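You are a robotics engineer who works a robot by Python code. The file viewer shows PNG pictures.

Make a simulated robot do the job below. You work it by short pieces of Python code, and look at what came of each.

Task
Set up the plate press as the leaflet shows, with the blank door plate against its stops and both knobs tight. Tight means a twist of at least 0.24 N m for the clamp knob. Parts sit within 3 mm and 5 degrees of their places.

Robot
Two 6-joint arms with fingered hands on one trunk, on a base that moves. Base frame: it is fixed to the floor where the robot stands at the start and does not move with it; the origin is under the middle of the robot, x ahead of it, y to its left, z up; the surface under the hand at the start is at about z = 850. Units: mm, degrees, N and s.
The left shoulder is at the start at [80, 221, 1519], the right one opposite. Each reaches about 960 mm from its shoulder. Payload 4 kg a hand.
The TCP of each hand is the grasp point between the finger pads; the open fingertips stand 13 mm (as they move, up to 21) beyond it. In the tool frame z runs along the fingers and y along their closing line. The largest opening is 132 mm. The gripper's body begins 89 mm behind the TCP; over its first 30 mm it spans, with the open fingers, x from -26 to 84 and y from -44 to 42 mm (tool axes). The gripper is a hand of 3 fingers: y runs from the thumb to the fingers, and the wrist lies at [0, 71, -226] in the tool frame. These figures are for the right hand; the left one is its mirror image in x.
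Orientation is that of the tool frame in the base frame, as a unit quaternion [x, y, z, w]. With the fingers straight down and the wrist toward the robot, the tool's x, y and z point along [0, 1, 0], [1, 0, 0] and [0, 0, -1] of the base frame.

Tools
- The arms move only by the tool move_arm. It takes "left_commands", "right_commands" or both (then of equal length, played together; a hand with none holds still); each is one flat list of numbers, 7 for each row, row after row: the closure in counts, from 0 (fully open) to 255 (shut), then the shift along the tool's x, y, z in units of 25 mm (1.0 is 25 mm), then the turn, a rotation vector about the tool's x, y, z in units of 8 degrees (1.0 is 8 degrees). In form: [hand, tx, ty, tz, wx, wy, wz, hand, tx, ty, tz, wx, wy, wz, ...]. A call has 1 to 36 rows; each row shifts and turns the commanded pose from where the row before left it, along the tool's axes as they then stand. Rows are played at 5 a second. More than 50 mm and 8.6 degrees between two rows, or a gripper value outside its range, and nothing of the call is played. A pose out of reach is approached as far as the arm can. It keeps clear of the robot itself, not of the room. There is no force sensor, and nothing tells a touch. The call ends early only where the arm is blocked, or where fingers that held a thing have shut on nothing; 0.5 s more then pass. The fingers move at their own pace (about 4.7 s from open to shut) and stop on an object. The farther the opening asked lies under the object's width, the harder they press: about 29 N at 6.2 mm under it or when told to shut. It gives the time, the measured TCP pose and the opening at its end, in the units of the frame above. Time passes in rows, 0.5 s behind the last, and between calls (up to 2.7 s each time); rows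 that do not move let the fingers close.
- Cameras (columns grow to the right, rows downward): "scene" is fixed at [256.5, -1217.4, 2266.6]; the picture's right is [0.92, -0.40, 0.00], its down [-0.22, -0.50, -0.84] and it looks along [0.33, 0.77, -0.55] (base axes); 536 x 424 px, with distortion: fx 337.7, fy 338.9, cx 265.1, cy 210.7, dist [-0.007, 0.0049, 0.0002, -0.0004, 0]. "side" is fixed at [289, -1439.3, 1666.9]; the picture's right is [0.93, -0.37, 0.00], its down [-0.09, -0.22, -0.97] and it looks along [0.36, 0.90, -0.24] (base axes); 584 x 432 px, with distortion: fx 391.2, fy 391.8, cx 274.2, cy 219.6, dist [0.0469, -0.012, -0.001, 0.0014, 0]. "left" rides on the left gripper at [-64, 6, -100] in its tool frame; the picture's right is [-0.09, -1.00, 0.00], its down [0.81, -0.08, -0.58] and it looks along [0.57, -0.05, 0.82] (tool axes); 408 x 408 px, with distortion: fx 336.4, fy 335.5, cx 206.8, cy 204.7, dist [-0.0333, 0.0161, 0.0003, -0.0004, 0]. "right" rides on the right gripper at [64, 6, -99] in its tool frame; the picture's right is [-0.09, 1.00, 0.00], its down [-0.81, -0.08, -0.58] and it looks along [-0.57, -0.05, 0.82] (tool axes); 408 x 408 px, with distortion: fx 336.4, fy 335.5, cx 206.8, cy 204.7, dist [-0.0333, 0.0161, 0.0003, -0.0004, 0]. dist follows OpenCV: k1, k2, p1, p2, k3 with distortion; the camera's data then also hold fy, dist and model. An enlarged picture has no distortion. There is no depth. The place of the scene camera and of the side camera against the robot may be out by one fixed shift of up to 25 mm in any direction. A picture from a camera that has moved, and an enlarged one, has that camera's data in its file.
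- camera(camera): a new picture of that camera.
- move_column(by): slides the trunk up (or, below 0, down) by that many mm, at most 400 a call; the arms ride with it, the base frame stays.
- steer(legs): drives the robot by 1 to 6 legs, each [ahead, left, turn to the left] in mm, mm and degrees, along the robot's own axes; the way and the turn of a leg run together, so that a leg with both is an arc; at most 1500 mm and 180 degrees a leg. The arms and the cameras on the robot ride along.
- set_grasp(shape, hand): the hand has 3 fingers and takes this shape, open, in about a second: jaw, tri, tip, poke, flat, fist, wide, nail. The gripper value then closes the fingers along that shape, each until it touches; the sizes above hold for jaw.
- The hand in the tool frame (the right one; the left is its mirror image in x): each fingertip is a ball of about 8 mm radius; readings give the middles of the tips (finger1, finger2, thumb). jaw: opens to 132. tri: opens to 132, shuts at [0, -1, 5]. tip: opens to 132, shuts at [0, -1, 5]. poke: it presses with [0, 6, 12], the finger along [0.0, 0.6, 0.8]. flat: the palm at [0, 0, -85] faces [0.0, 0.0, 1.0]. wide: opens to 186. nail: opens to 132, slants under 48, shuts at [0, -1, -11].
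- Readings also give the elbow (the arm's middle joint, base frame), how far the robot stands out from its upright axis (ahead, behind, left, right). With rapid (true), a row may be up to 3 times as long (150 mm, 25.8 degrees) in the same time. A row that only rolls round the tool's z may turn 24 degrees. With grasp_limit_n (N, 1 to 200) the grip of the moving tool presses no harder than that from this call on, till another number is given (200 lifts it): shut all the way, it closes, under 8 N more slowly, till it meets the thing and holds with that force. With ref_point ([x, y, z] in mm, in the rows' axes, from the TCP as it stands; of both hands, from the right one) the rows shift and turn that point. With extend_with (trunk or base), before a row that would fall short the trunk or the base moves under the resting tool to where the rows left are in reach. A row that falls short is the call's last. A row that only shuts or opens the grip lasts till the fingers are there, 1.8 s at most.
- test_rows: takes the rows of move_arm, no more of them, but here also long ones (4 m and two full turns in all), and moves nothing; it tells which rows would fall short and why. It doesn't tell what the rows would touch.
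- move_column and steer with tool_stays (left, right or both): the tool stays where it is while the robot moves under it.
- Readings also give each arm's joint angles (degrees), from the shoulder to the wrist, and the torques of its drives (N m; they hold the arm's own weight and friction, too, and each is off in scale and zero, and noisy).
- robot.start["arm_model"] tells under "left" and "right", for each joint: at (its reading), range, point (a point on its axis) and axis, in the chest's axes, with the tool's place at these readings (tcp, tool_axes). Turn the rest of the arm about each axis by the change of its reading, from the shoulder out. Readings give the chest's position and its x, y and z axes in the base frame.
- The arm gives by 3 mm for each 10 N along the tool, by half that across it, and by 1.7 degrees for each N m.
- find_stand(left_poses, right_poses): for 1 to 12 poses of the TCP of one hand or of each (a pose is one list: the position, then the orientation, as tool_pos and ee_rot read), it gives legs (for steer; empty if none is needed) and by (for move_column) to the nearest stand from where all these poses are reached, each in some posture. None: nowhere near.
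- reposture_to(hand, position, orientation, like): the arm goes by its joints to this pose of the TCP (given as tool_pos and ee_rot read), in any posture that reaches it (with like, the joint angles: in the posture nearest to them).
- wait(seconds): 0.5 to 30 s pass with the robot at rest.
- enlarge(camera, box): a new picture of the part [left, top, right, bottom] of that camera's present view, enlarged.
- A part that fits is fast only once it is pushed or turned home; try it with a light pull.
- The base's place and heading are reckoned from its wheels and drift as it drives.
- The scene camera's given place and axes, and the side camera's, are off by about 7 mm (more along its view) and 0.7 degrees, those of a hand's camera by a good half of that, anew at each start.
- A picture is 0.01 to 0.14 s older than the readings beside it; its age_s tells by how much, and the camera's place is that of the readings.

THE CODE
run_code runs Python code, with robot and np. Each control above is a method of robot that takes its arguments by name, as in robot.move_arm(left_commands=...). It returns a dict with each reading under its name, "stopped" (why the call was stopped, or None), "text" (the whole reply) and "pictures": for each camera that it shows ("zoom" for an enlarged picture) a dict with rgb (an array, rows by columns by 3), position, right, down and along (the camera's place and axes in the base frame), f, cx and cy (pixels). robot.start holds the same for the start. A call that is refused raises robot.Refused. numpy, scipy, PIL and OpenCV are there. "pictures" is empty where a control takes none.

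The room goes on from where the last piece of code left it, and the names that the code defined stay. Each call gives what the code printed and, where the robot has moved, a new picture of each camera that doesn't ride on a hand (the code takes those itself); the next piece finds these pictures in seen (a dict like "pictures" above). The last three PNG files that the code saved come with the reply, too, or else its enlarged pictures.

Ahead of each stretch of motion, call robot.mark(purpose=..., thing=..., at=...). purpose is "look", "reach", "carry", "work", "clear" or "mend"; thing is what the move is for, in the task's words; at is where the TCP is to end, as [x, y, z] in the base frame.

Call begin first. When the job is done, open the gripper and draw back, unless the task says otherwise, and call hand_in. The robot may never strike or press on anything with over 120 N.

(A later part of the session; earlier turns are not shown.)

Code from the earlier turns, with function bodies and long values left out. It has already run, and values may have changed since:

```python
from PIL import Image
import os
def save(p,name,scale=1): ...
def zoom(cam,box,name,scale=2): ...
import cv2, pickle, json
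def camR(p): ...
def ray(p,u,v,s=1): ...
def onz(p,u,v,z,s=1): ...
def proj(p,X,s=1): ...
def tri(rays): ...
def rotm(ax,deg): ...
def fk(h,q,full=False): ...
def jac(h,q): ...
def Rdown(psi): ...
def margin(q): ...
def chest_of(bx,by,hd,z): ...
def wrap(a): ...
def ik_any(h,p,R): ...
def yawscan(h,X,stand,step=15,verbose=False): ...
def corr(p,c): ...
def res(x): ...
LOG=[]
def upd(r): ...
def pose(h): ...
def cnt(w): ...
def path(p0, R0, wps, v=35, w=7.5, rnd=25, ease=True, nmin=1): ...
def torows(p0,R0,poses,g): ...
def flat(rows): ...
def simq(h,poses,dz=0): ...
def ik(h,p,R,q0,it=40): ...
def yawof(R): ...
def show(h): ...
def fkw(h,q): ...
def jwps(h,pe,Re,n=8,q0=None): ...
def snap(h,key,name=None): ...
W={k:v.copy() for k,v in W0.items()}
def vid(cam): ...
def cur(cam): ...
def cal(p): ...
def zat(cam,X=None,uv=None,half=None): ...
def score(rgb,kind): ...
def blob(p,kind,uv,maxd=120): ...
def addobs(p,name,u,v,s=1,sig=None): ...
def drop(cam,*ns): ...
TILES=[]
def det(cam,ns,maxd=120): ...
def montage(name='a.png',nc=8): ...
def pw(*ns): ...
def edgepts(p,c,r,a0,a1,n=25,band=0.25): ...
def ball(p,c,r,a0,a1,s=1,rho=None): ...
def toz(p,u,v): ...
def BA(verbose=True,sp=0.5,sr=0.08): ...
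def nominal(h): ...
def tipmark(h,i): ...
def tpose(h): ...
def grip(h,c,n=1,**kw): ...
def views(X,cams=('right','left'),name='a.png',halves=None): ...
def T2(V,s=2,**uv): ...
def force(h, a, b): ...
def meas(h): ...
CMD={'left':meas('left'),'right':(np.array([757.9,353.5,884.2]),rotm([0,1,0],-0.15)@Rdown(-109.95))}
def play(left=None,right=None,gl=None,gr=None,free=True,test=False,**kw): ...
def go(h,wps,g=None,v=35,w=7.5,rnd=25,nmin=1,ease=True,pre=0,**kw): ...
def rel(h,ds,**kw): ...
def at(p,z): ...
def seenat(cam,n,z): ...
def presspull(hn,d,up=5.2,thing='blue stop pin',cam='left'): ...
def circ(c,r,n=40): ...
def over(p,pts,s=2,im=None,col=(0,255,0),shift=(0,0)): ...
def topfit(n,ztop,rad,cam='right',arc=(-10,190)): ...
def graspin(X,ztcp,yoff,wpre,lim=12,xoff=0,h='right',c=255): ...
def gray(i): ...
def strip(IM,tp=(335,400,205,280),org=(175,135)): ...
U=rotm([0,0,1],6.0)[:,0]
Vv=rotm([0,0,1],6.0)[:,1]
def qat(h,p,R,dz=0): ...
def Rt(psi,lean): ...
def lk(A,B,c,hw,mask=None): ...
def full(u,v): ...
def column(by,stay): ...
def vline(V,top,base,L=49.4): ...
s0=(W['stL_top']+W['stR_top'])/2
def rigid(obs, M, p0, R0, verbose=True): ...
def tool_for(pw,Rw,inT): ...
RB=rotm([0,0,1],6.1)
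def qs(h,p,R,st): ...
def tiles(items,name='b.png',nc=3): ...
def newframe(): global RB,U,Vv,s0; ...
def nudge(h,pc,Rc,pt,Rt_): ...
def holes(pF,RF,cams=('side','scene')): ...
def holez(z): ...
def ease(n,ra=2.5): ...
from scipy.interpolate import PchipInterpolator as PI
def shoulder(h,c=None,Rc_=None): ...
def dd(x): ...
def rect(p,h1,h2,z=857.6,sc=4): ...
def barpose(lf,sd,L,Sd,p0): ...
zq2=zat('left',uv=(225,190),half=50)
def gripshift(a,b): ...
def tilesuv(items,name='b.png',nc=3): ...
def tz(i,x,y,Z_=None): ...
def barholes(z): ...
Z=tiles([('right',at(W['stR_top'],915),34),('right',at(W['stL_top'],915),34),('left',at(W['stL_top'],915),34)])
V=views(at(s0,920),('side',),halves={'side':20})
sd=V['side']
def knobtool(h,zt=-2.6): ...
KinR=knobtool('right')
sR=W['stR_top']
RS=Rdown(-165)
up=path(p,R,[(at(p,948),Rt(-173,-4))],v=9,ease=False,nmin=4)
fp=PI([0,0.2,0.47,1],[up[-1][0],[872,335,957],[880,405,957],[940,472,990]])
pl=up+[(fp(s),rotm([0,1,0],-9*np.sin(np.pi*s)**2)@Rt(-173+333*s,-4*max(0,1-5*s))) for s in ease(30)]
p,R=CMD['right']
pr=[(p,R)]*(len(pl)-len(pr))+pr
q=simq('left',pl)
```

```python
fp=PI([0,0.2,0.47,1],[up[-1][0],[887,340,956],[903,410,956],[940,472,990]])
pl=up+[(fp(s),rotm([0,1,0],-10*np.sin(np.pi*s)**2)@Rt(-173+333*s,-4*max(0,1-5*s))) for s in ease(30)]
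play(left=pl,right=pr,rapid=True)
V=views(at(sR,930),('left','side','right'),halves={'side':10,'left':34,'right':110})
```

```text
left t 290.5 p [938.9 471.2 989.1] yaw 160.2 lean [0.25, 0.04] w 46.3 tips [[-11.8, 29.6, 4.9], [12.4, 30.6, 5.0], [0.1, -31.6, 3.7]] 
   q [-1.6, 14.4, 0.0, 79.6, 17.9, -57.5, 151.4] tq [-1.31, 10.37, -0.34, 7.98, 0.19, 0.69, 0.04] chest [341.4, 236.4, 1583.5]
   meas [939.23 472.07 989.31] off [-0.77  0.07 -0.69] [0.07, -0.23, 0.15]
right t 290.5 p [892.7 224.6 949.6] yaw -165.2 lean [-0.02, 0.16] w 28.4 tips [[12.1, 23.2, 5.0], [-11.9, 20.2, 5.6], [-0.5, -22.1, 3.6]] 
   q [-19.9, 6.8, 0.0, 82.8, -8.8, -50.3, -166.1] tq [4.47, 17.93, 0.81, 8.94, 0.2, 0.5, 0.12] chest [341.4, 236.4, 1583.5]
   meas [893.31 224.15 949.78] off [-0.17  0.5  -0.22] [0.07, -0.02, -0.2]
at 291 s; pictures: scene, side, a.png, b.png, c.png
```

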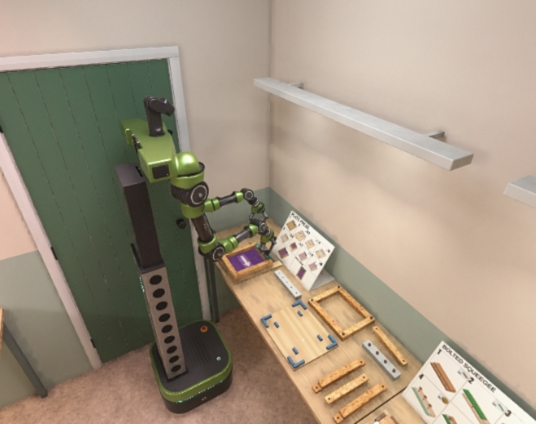

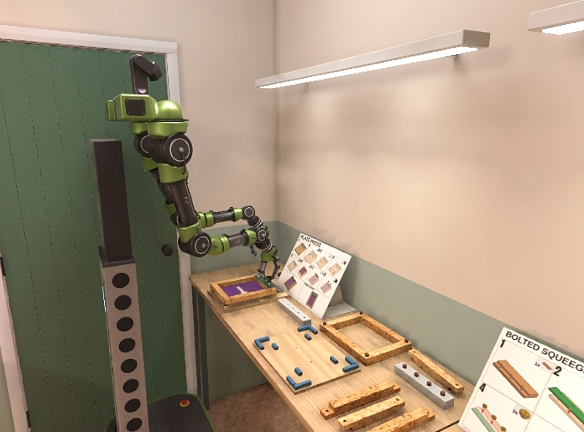

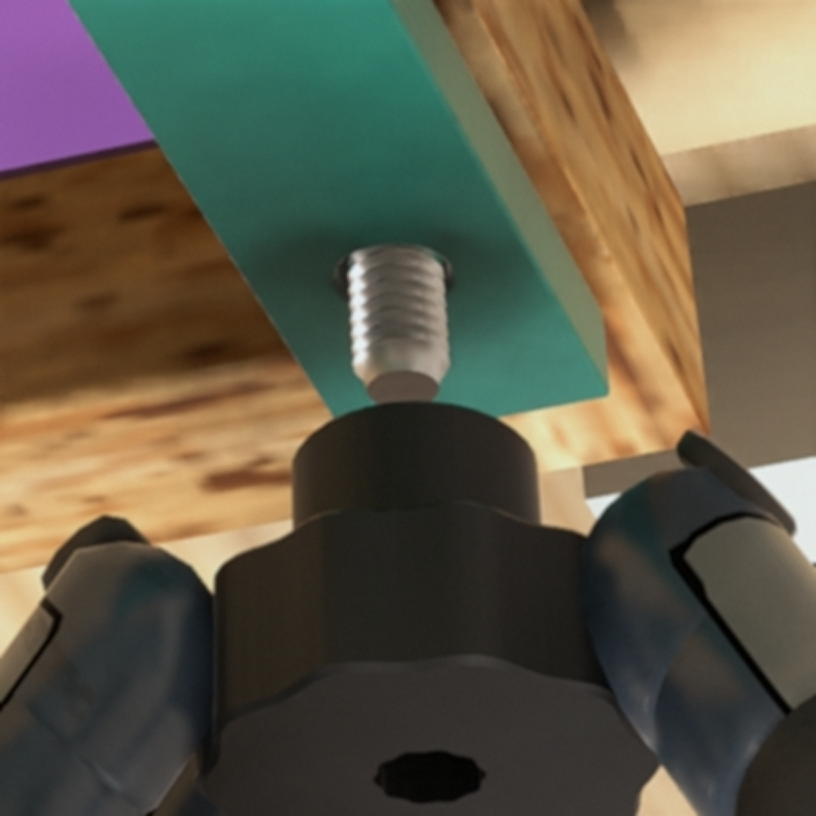

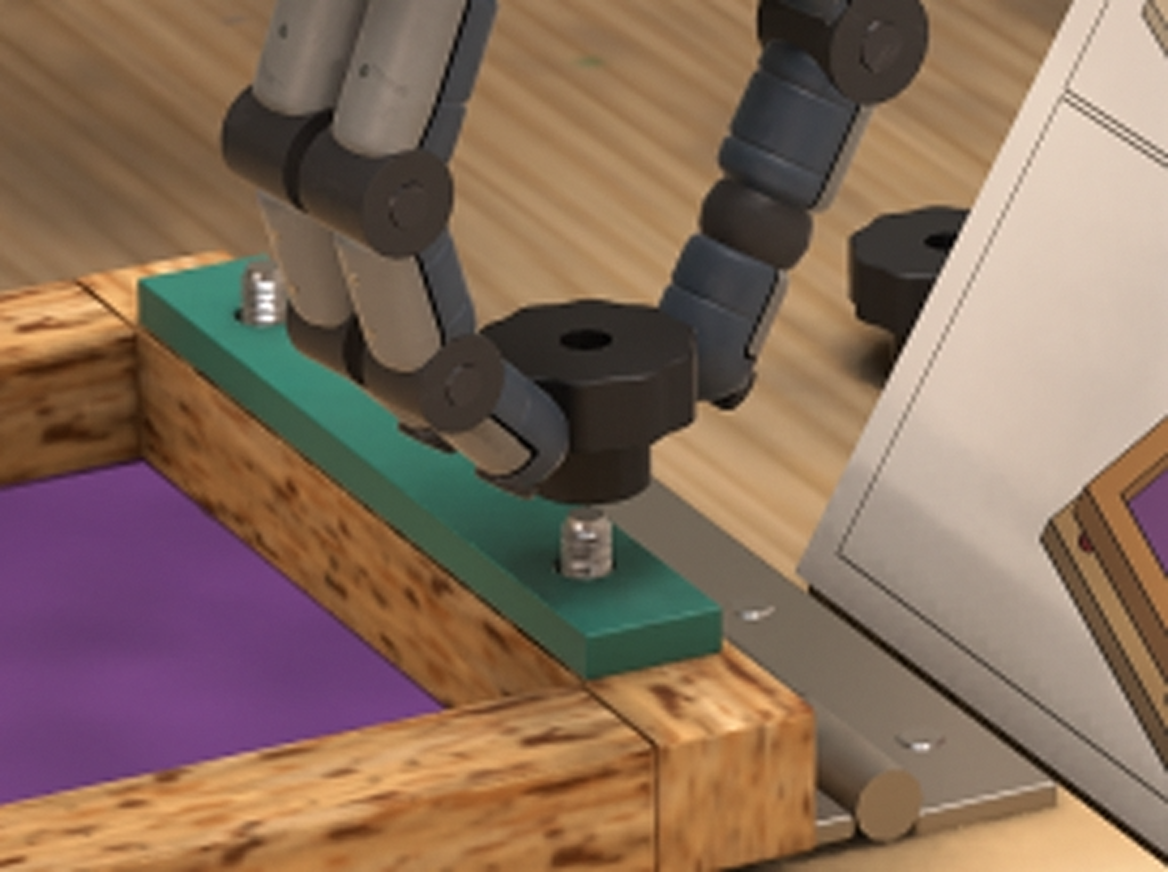

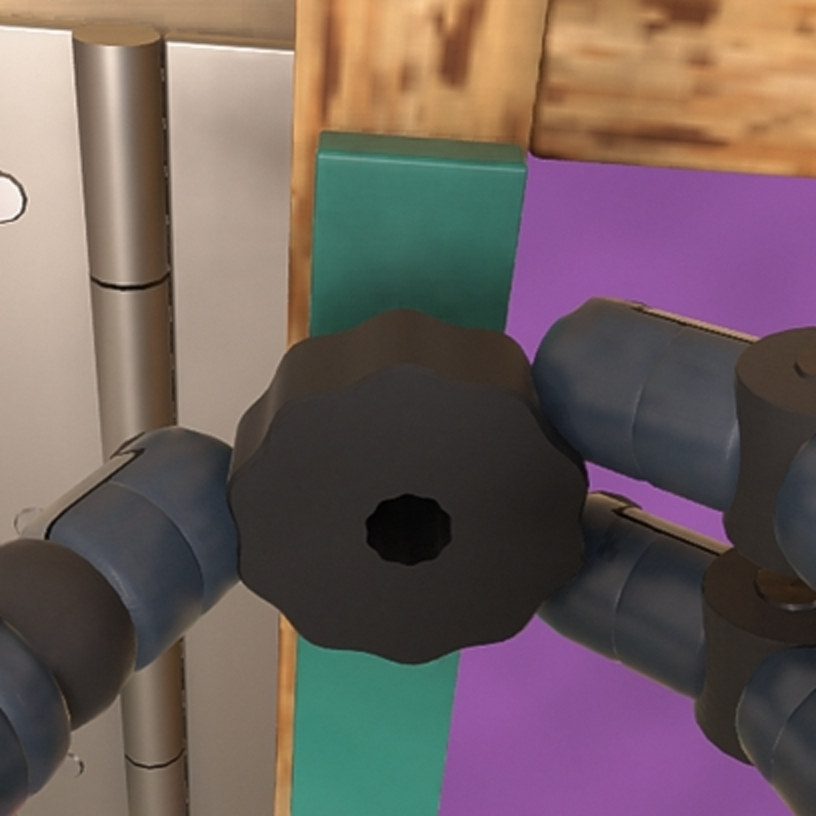

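```python
def addnew(new):
    for n,os_ in new.items():
        if n not in W: W[n]=tri([ray(cal(p),u,v,s) for p,u,v,s in os_])[0]
        for p,u,v,s in os_: addobs(p,n,u,v,s)
L_,S_,R_=V['left'],V['side'],V['right']
addnew({'K1':[(L_,431,777,2),(S_,587,339,2),(R_,409,530,2)],'bc2':[(L_,608,392,2),(S_,721,610,2),(R_,317,153,2),(Z[0],81,101,1)],'bc3':[(S_,586,636,2),(R_,527,169,2),(Z[0],248,59,1)],'stR_top':[(L_,404,389,2)]})
Z=tiles([('left','stL_top',34),('left','rv2',34),('left','rv3',34),('right','rv1',34),('right','stL_top',34),('right','rv3',34)])
BA(verbose=False); newframe(); sR=W['stR_top']; print(RB.T@(W['K1']-sR))
im=over(L_,circ(W['K1']-[0,0,24],11)); im=over(L_,circ(sR,3),im=im); im2=over(S_,circ(W['K1']-[0,0,24],11)); im2=over(S_,circ(sR,3),im=im2)
Image.fromarray(np.hstack([im,im2[:816,300:900]])).save('a.png')
```

```text
studs [879.4  342.72 921.92] [891.95 222.83 921.88] yaw 5.974549720779802 120.548852474592
yaws 5.804804565029032 5.7969279447403945
[ 0.23 -0.12 30.17]
at 291 s; pictures: b.png, a.png
```

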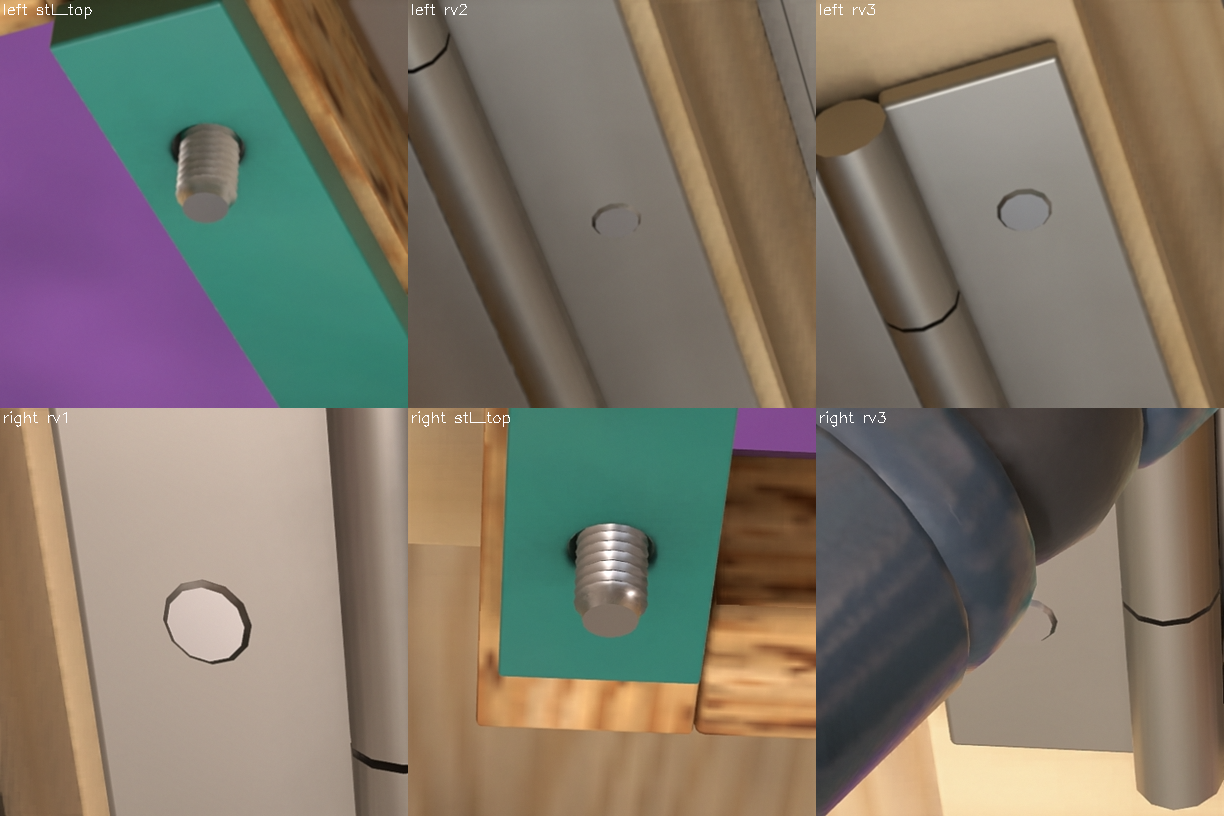

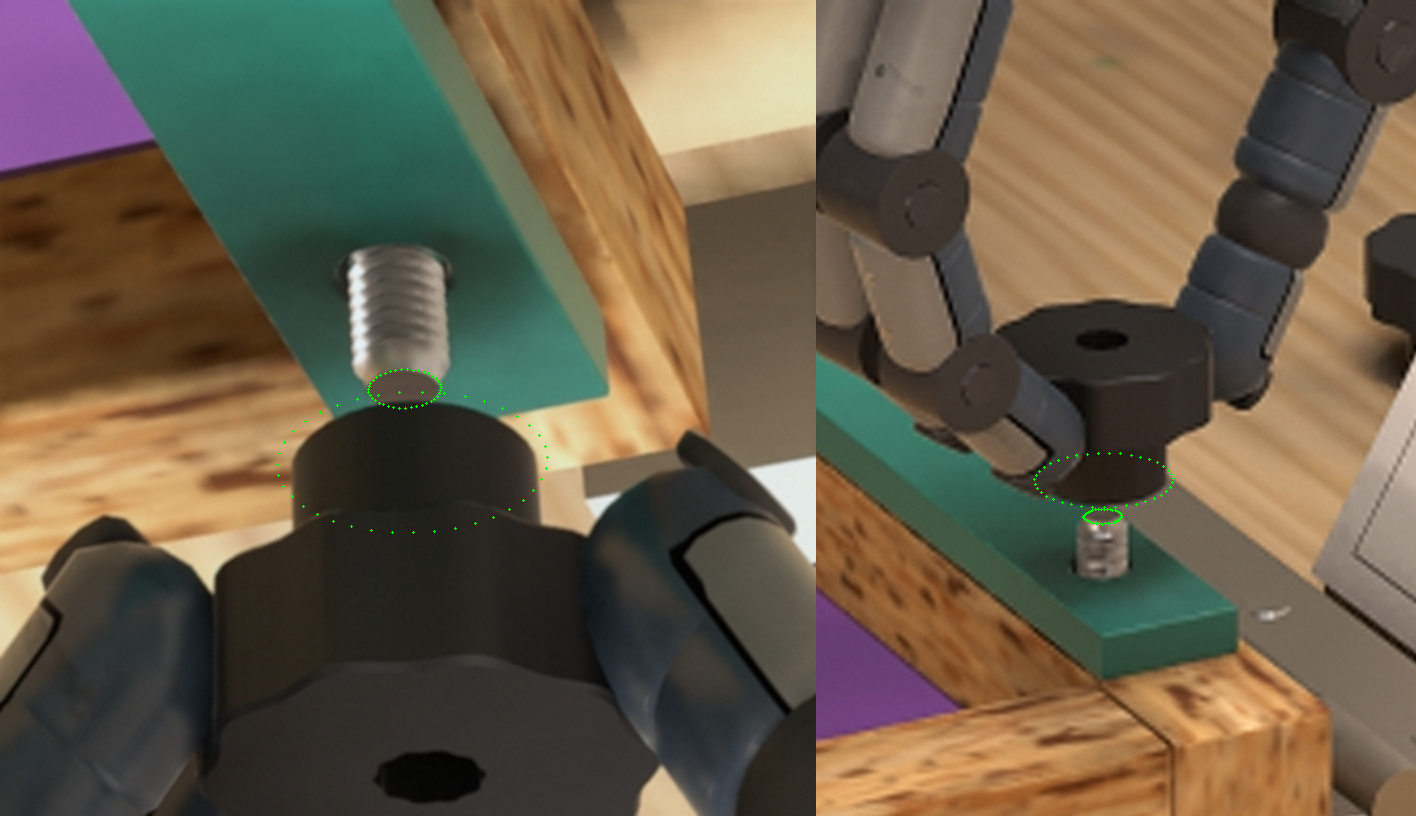

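```python
addobs(Z[0],'stL_top',207,207.5);addobs(Z[1],'rv2',616.5-408,221);addobs(Z[2],'rv3',1024.5-816,211.5);addobs(Z[3],'rv1',207.5,624-408);addobs(Z[4],'stL_top',610-408,620-408); BA(verbose=False); newframe(); sR=W['stR_top']; sL=W['stL_top']
off=W['K1']-sR; print(RB.T@off)
def holeuv(p,X,rad):
    g=cv2.GaussianBlur(p['rgb'].mean(2).astype(np.float32),(0,0),1.0); c=proj(cal(p),X)[0]; m0=np.zeros(g.shape,np.uint8)
    cv2.fillPoly(m0,[np.round(proj(cal(p),circ(X,rad))).astype(np.int32)],1); near=m0>0
    lo=np.percentile(g[near],2); hi=np.percentile(g[near],60); m=(g<lo+0.5*(hi-lo))&near
    n,lab,st,ce=cv2.connectedComponentsWithStats(m.astype(np.uint8)); i=1+np.argmax(st[1:,4]); return ce[i],st[i,4]
def knobz(s,z,cams=('side','left')):
    out={}
    for c in cams:
        p=zat(c,at(s,z),half=34 if c in('left','right') else 10)
        if p is None: continue
        uv,a=holeuv(p,at(s,z),12); o,d=ray(cal(p),*uv); n=d*[1,1,0]; n/=np.linalg.norm(n); X=o+d*((s-o)@n)/(d@n)
        out[c]=(round(float(X[2]),2),round(float(np.cross(n,X-s)[2]),2),int(a))
    return out
print(knobz(sR,952))
refR=LOG[-1]
rel('right',[np.array([-off[0],-off[1],-4.5]),np.array([-off[0],-off[1],-10.0])],v=[2.5,1.3],rnd=1,free=False)
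print(force('right',refR,LOG[-1]),knobz(sR,943),knobtool('right'))
V=views(at(sR,928),('left','side'),halves={'side':10,'left':34,'right':110})
```

```text
studs [879.55 342.58 921.9 ] [891.91 222.79 921.84] yaw 5.893361731351192 120.42557504464088
yaws 5.772551334683807 5.76531999517459
[ 0.16 -0.24 30.12]
{'side': (951.79, -0.12, 204), 'left': (951.99, 0.08, 1082)}
right t 292.6 p [892.5 224.8 940.2] yaw -165.2 lean [-0.02, 0.16] w 28.4 tips [[12.1, 23.2, 5.0], [-11.9, 20.2, 5.6], [-0.5, -22.1, 3.6]] 
   q [-19.9, 7.1, 0.0, 80.8, -9.1, -48.7, -165.7] tq [3.34, 18.27, 0.82, 9.55, -0.16, 1.32, 0.09] chest [341.3, 236.5, 1583.4]
   meas [893.26 223.78 939.64] off [ 0.03 -0.29 -0.27] [0.02, 0.05, -0.14]
[-4.39 -0.72  2.16] {'side': (942.15, -0.02, 201), 'left': (942.21, -0.24, 1058)} [ 0.63  1.66 -2.6 ]
at 293 s; pictures: scene, side, a.png, b.png
```

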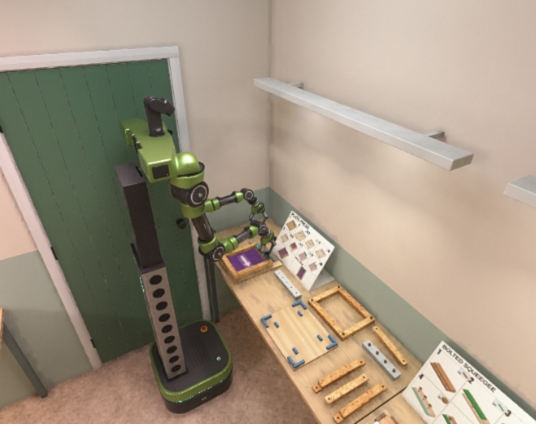

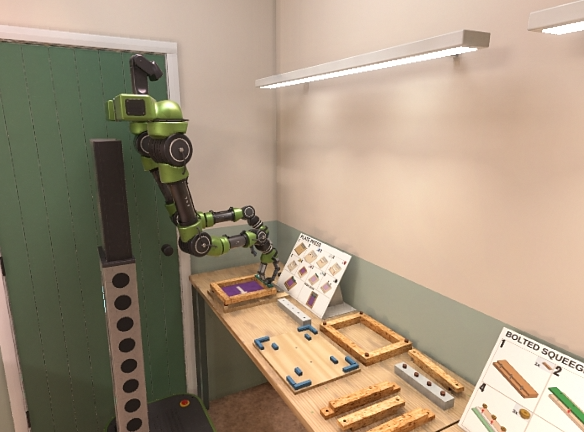

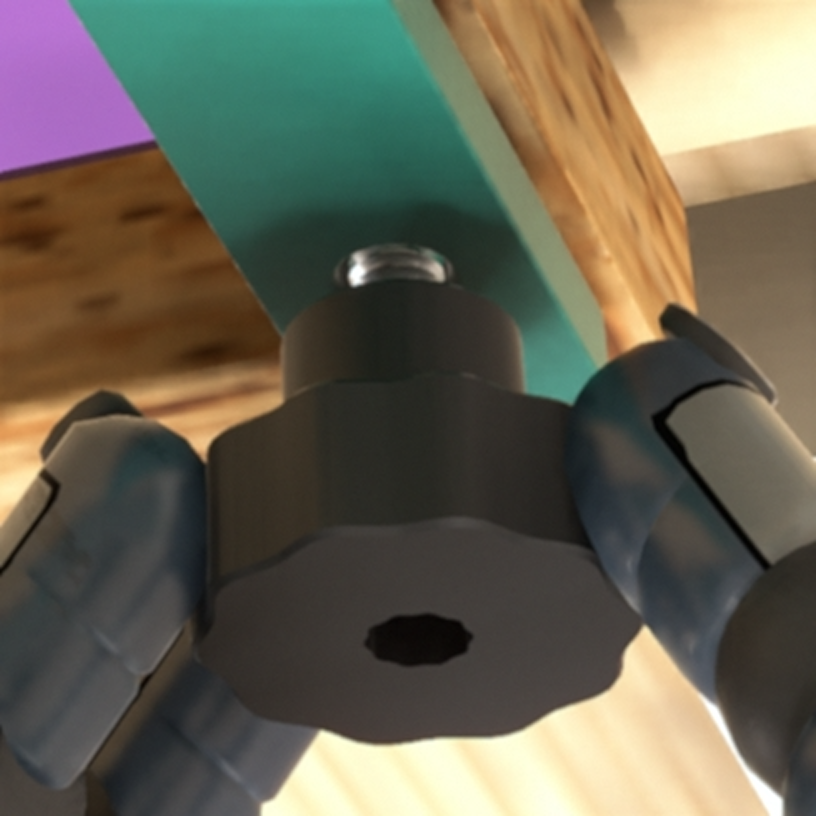

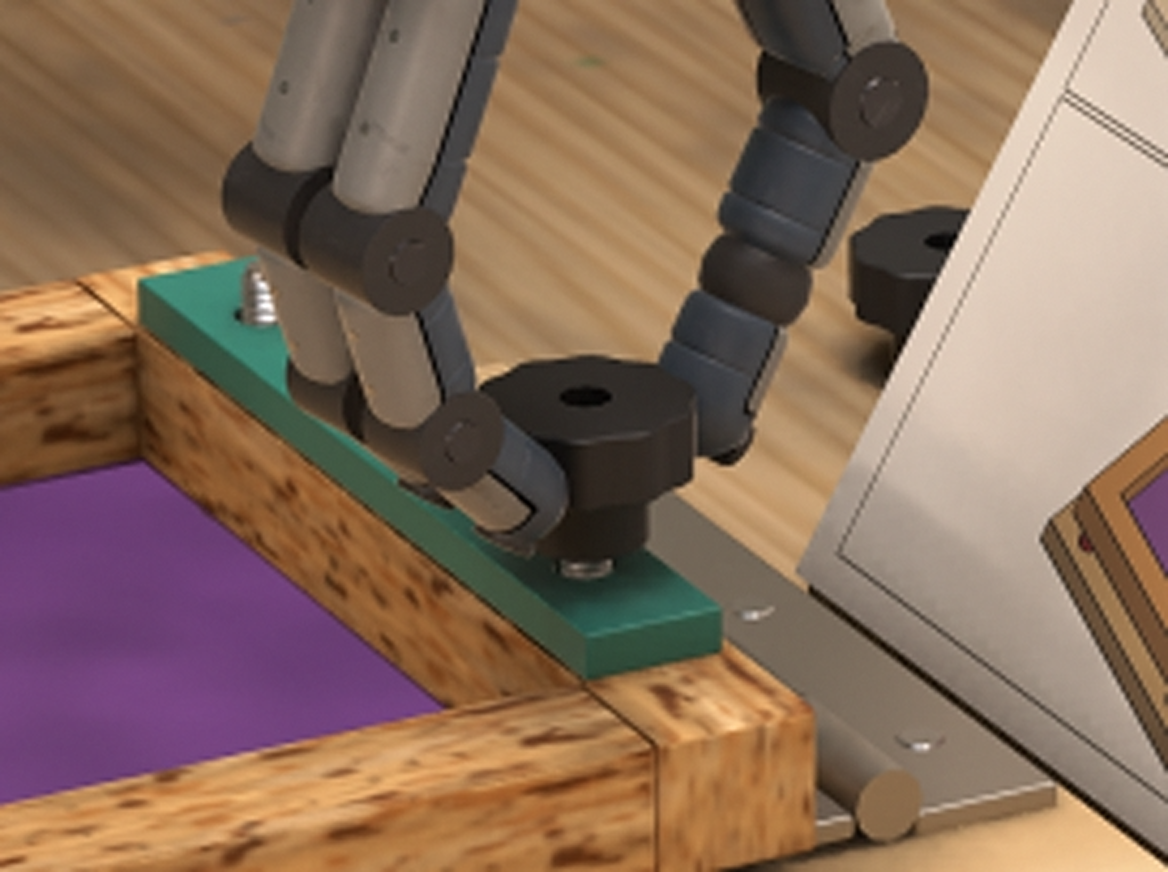

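```python
rel('right',[(0,0,-1.8)],v=1.0,free=False)
print(force('right',refR,LOG[-1]),knobz(sR,941),knobtool('right'))
```

```text
right t 293.7 p [892.7 224.7 939.8] yaw -165.2 lean [-0.02, 0.16] w 28.5 tips [[12.1, 23.2, 5.0], [-11.9, 20.2, 5.6], [-0.5, -22.1, 3.6]] 
   q [-19.9, 7.2, 0.0, 80.6, -9.0, -48.5, -165.8] tq [4.21, 17.83, 0.24, 7.41, -0.39, 1.12, -0.06] chest [340.8, 235.6, 1585.2]
   meas [893.43 223.77 939.26] off [ 0.2  -0.3   1.15] [0.03, 0.03, -0.14]
[-5.58  0.3   6.54] {'side': (942.16, -0.08, 204), 'left': (942.16, -0.29, 1059)} [ 0.32  1.71 -2.6 ]
at 294 s; pictures: scene, side, 930_zoom.png, 932_zoom.png, 933_zoom.png
```

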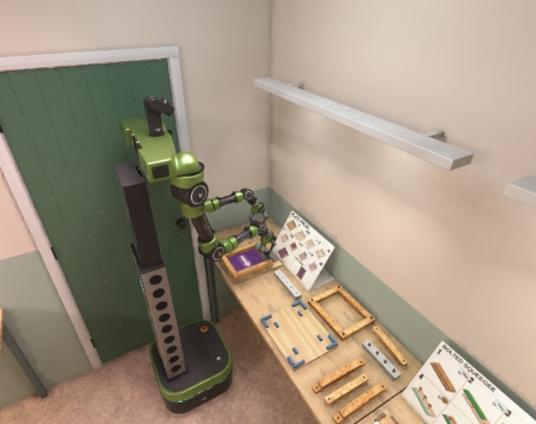

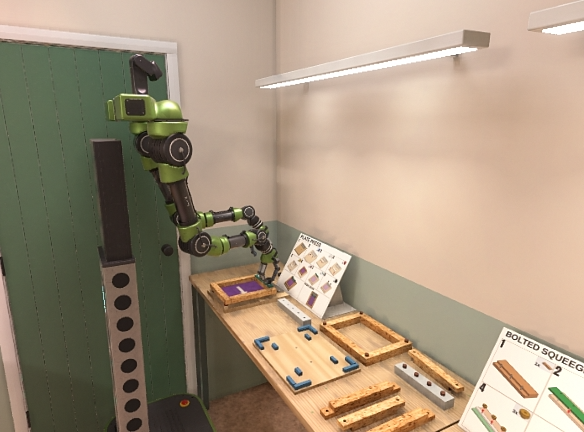

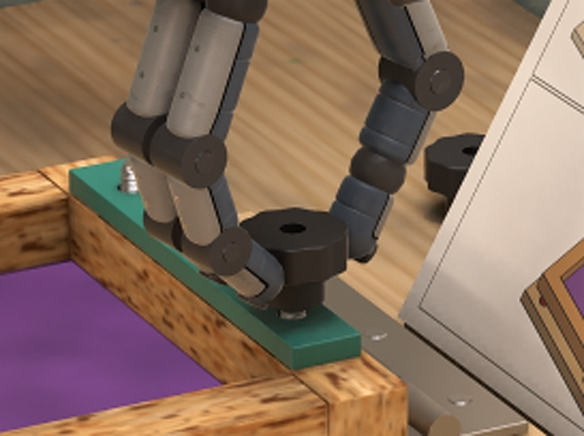

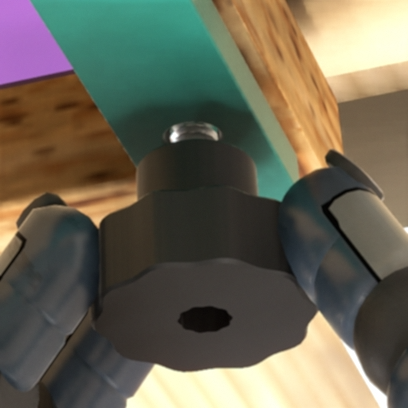

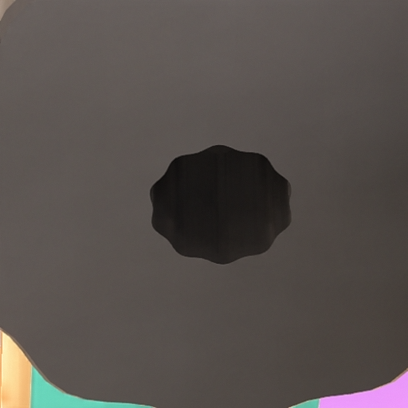

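```python
def knobfit(h,zt=-2.6):
    tp,R=tpose(h); X=tp+R@[0,1,zt]; p=zat(h,X,half=40); g=cv2.GaussianBlur(p['rgb'].mean(2).astype(np.float32),(0,0),1.2)
    c=np.array([0,1.,zt]); th=np.linspace(0,2*np.pi,180,endpoint=False); rr=np.arange(0.5,9,0.03)
    c=knobtool(h,zt)
    for it in range(2):
        P_=c+np.stack([np.outer(np.cos(th),rr),np.outer(np.sin(th),rr),np.zeros((180,len(rr)))],-1); uv=proj(cal(p),tp+P_.reshape(-1,3)@R.T).astype(np.float32).reshape(180,-1,2)
        v=cv2.remap(g,uv[...,0],uv[...,1],cv2.INTER_LINEAR); d=np.gradient(cv2.GaussianBlur(v,(0,0),sigmaX=3,sigmaY=0.5),axis=1); d[:,(rr<2.8)|(rr>5.4)]=0; r=rr[d.argmax(1)]
        f1=(r*np.exp(1j*th)).mean()*2; c=c+[f1.real,f1.imag,0]
    f=(r*np.exp(10j*th)).mean()*2
    return c[:2],round(float(np.degrees(np.angle(f))/10),1),round(float(r.mean()),2),round(float(abs(f)),2)
def turn(h,deg,kin,n=None,g=None,pitch=1.25,rate=8.5,dz=0,test=False,pre=[],post=[],**kw):
    # deg>0: clockwise from above, about the vertical through the tool point kin
    p,R=CMD[h]; kin=np.r_[kin[:2],0]; P_=p+R@kin; n=n or int(np.ceil(abs(deg)/rate+2))
    ps=[]
    for s in ease(n,min(2,n/2)):
        Rn=rotm([0,0,1],-deg*s)@R; ps.append((P_-Rn@kin+[0,0,(dz-pitch*deg/360)*s],Rn))
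    return play(**{h:ps,'g'+h[0]:g},free=False,test=test,**kw)
kf=knobfit('right'); print(kf)
turn('right',330,kf[0],n=36,test=True)
robot.mark(purpose='work',thing='clamp knob',at=at(sR,934).tolist())
turn('right',165,kf[0])
print(force('right',refR,LOG[-1]),knobz(sR,941.5),knobfit('right'))
V=views(at(sR,928),('left','side'),halves={'side':10,'left':34,'right':110}); save(cur('right'),'c.png',2)
```

```text
(array([0.24, 1.68]), 2.5, 4.2, 0.14)
36 rows; every row is in reach
right fingertips at the last pose, as now bent (base frame): [[884.0, 201.0, 933.0], [869.0, 219.0, 933.0], [908.0, 241.0, 934.0]]
right t 298.5 p [890.8 221.9 938.2] yaw 30.0 lean [-0.11, -0.2] w 28.7 tips [[12.7, 21.6, 3.6], [-11.9, 20.2, 5.6], [-0.5, -22.1, 3.6]] 
   q [-19.1, 34.3, 0.0, 39.7, -4.0, -113.9, -5.5] tq [1.24, 27.01, 1.73, 7.06, 0.88, 0.19, 0.05] chest [340.8, 234.9, 1584.2]
   meas [890.12 221.63 938.46] off [-0.2  -0.73  0.93] [-0.16, 0.04, 0.06]
[ 0.34 -3.21 -7.66] {'side': (941.58, -0.14, 202), 'left': (941.57, -0.33, 1074)} (array([0.08, 1.15]), 2.4, 4.2, 0.14)
at 298 s; pictures: scene, side, a.png, b.png, c.png
```

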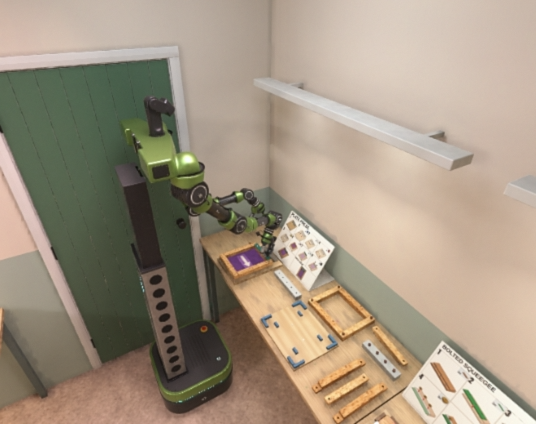

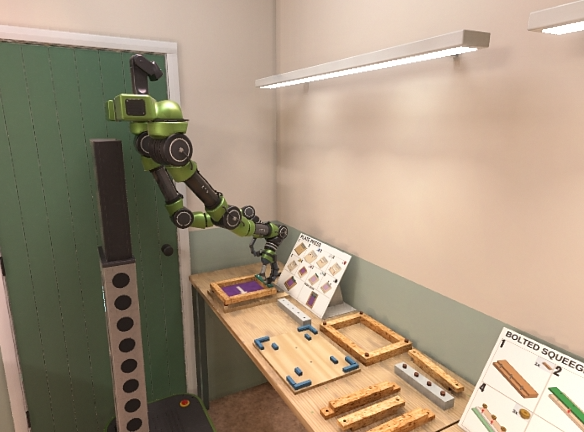

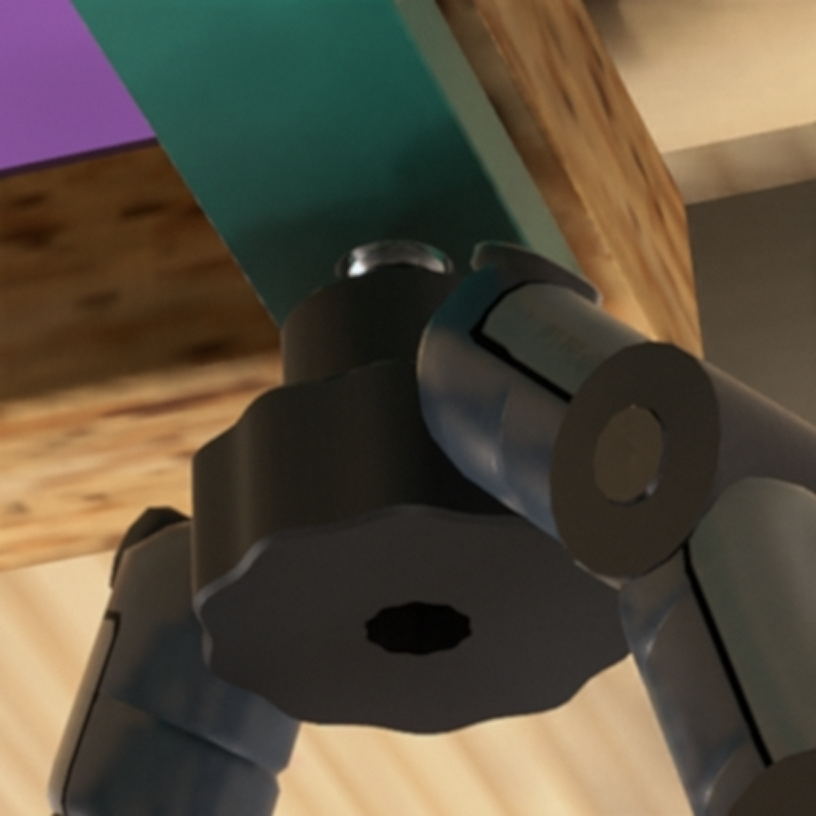

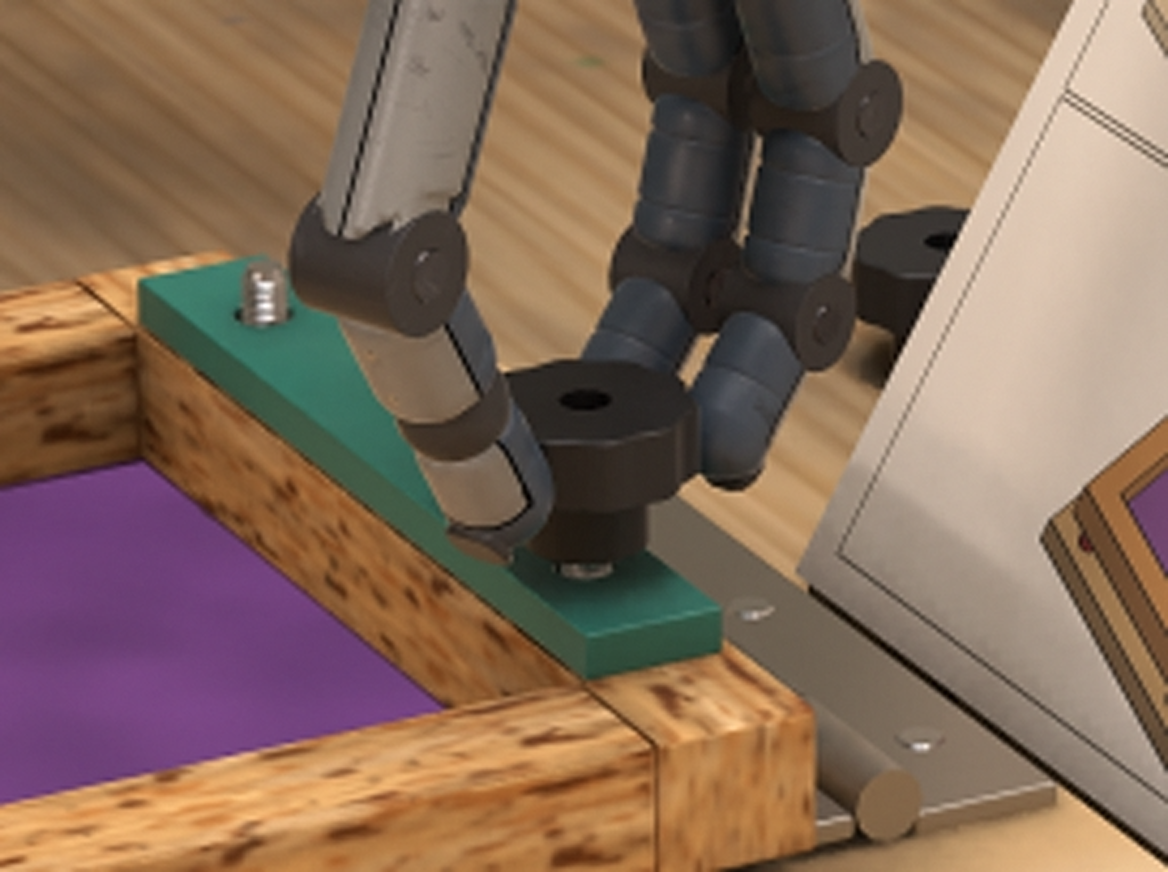

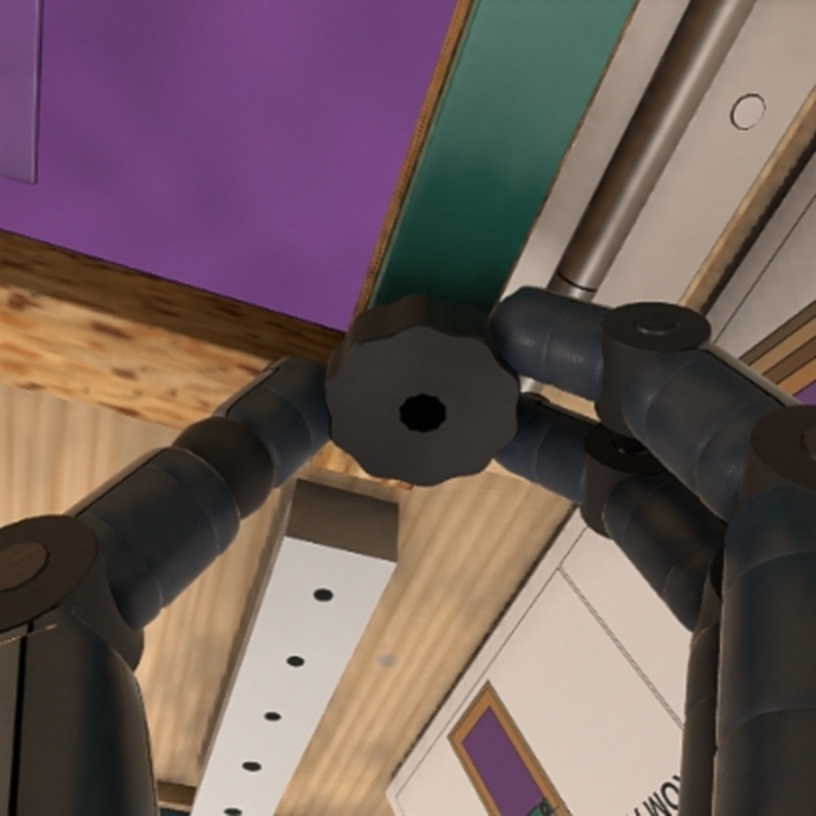

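```python
turn('right',165,np.array([0.2,1.3]))
print(knobz(sR,941),knobfit('right'),[ (k,v) for k,v in LOG[-1].items() if 'allow' in k])
V=views(at(sR,928),('left',),halves={'side':10,'left':34,'right':110})
```

```text
right t 303.4 p [891.5 225.8 938.8] yaw -135.0 lean [0.3, 0.12] w 28.6 tips [[12.1, 22.3, 5.1], [-11.9, 20.2, 5.6], [-0.5, -22.1, 3.6]] 
   q [-15.2, 7.7, 0.0, 79.8, 19.8, -51.3, 148.3] tq [2.22, 21.47, 0.52, 9.88, 0.19, 1.31, 0.03] chest [340.5, 235.6, 1583.9]
   meas [892.12 225.69 937.91] off [-0.    1.44  0.94] [0.1, -0.29, 0.04]
{'side': (940.92, -5.93, 766), 'left': (941.02, -0.14, 1048)} (array([0.28, 1.75]), 2.6, 4.2, 0.13) [("right joints allow a turn about the tool's z of", [10.0, -330.0])]
at 303 s; pictures: scene, side, a.png
```

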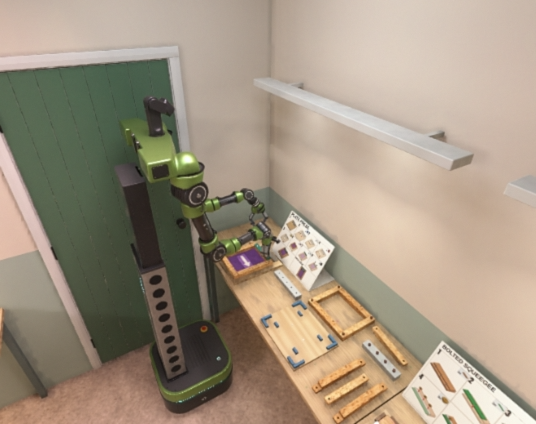

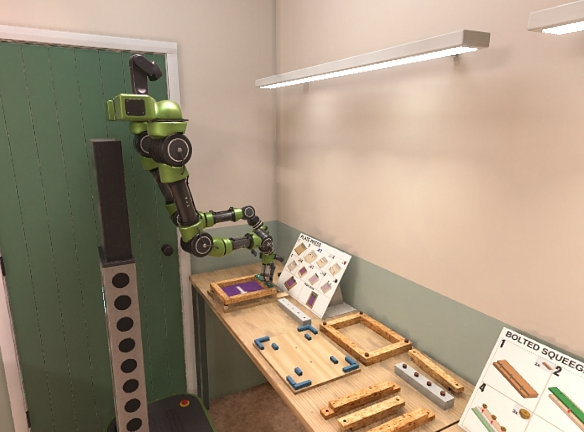

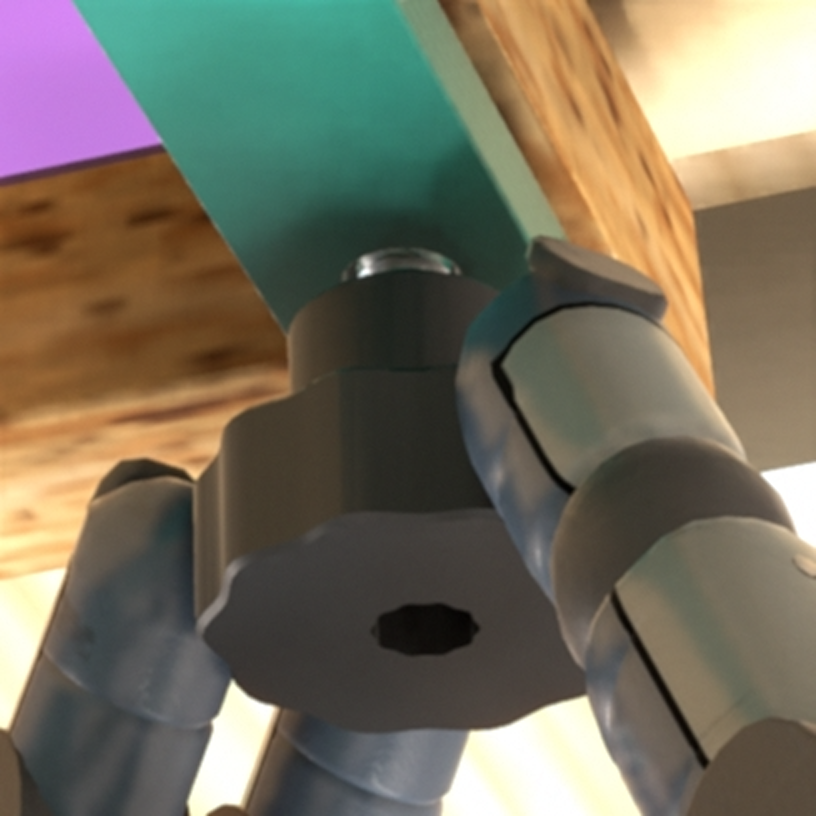

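```python
def regrip(h,kin,deg=324,dz=0,lim=16,n=20,dxy=(0,0)):
    p,R=CMD[h]; kin=np.r_[kin[:2],0]; P_=p+R@kin; ps=[(p,R)]
    for s in ease(n,3):
        Rn=rotm([0,0,1],deg*s)@R; ps.append((P_-Rn@kin+np.array([*dxy,dz])*s,Rn))
    ps.append(ps[-1])
    return play(**{h:ps,'g'+h[0]:[cnt(44)]*(n+1)+[255]},free=False,rapid=True,grasp_limit_n=lim)
kinR=np.array([0.2,1.3])
regrip('right',kinR,dz=1.2)
print(knobz(sR,941),knobfit('right'))
V=views(at(sR,928),('left','side'),halves={'side':10,'left':34,'right':110}); save(cur('right'),'c.png',2)
```

```text
right t 310.1 p [891.1 224.9 940.1] yaw -170.9 lean [0.05, 0.41] w 29.8 tips [[11.9, 21.8, 5.1], [-11.9, 20.2, 5.6], [1.1, -22.7, 3.0]] 
   q [-20.8, 7.1, 0.0, 80.8, -14.3, -49.7, -157.1] tq [2.74, 17.52, 1.24, 8.99, -0.11, 0.55, 0.35] chest [341.3, 235.6, 1584.4]
   meas [891.68 224.21 939.8 ] off [-0.92  0.62  1.64] [0.29, -0.06, 0.2]
{'side': (941.02, -0.17, 200), 'left': (942.48, -1.26, 1051)} (array([1.43, 1.1 ]), 2.7, 4.13, 0.13)
at 310 s; pictures: scene, side, a.png, b.png, c.png
```

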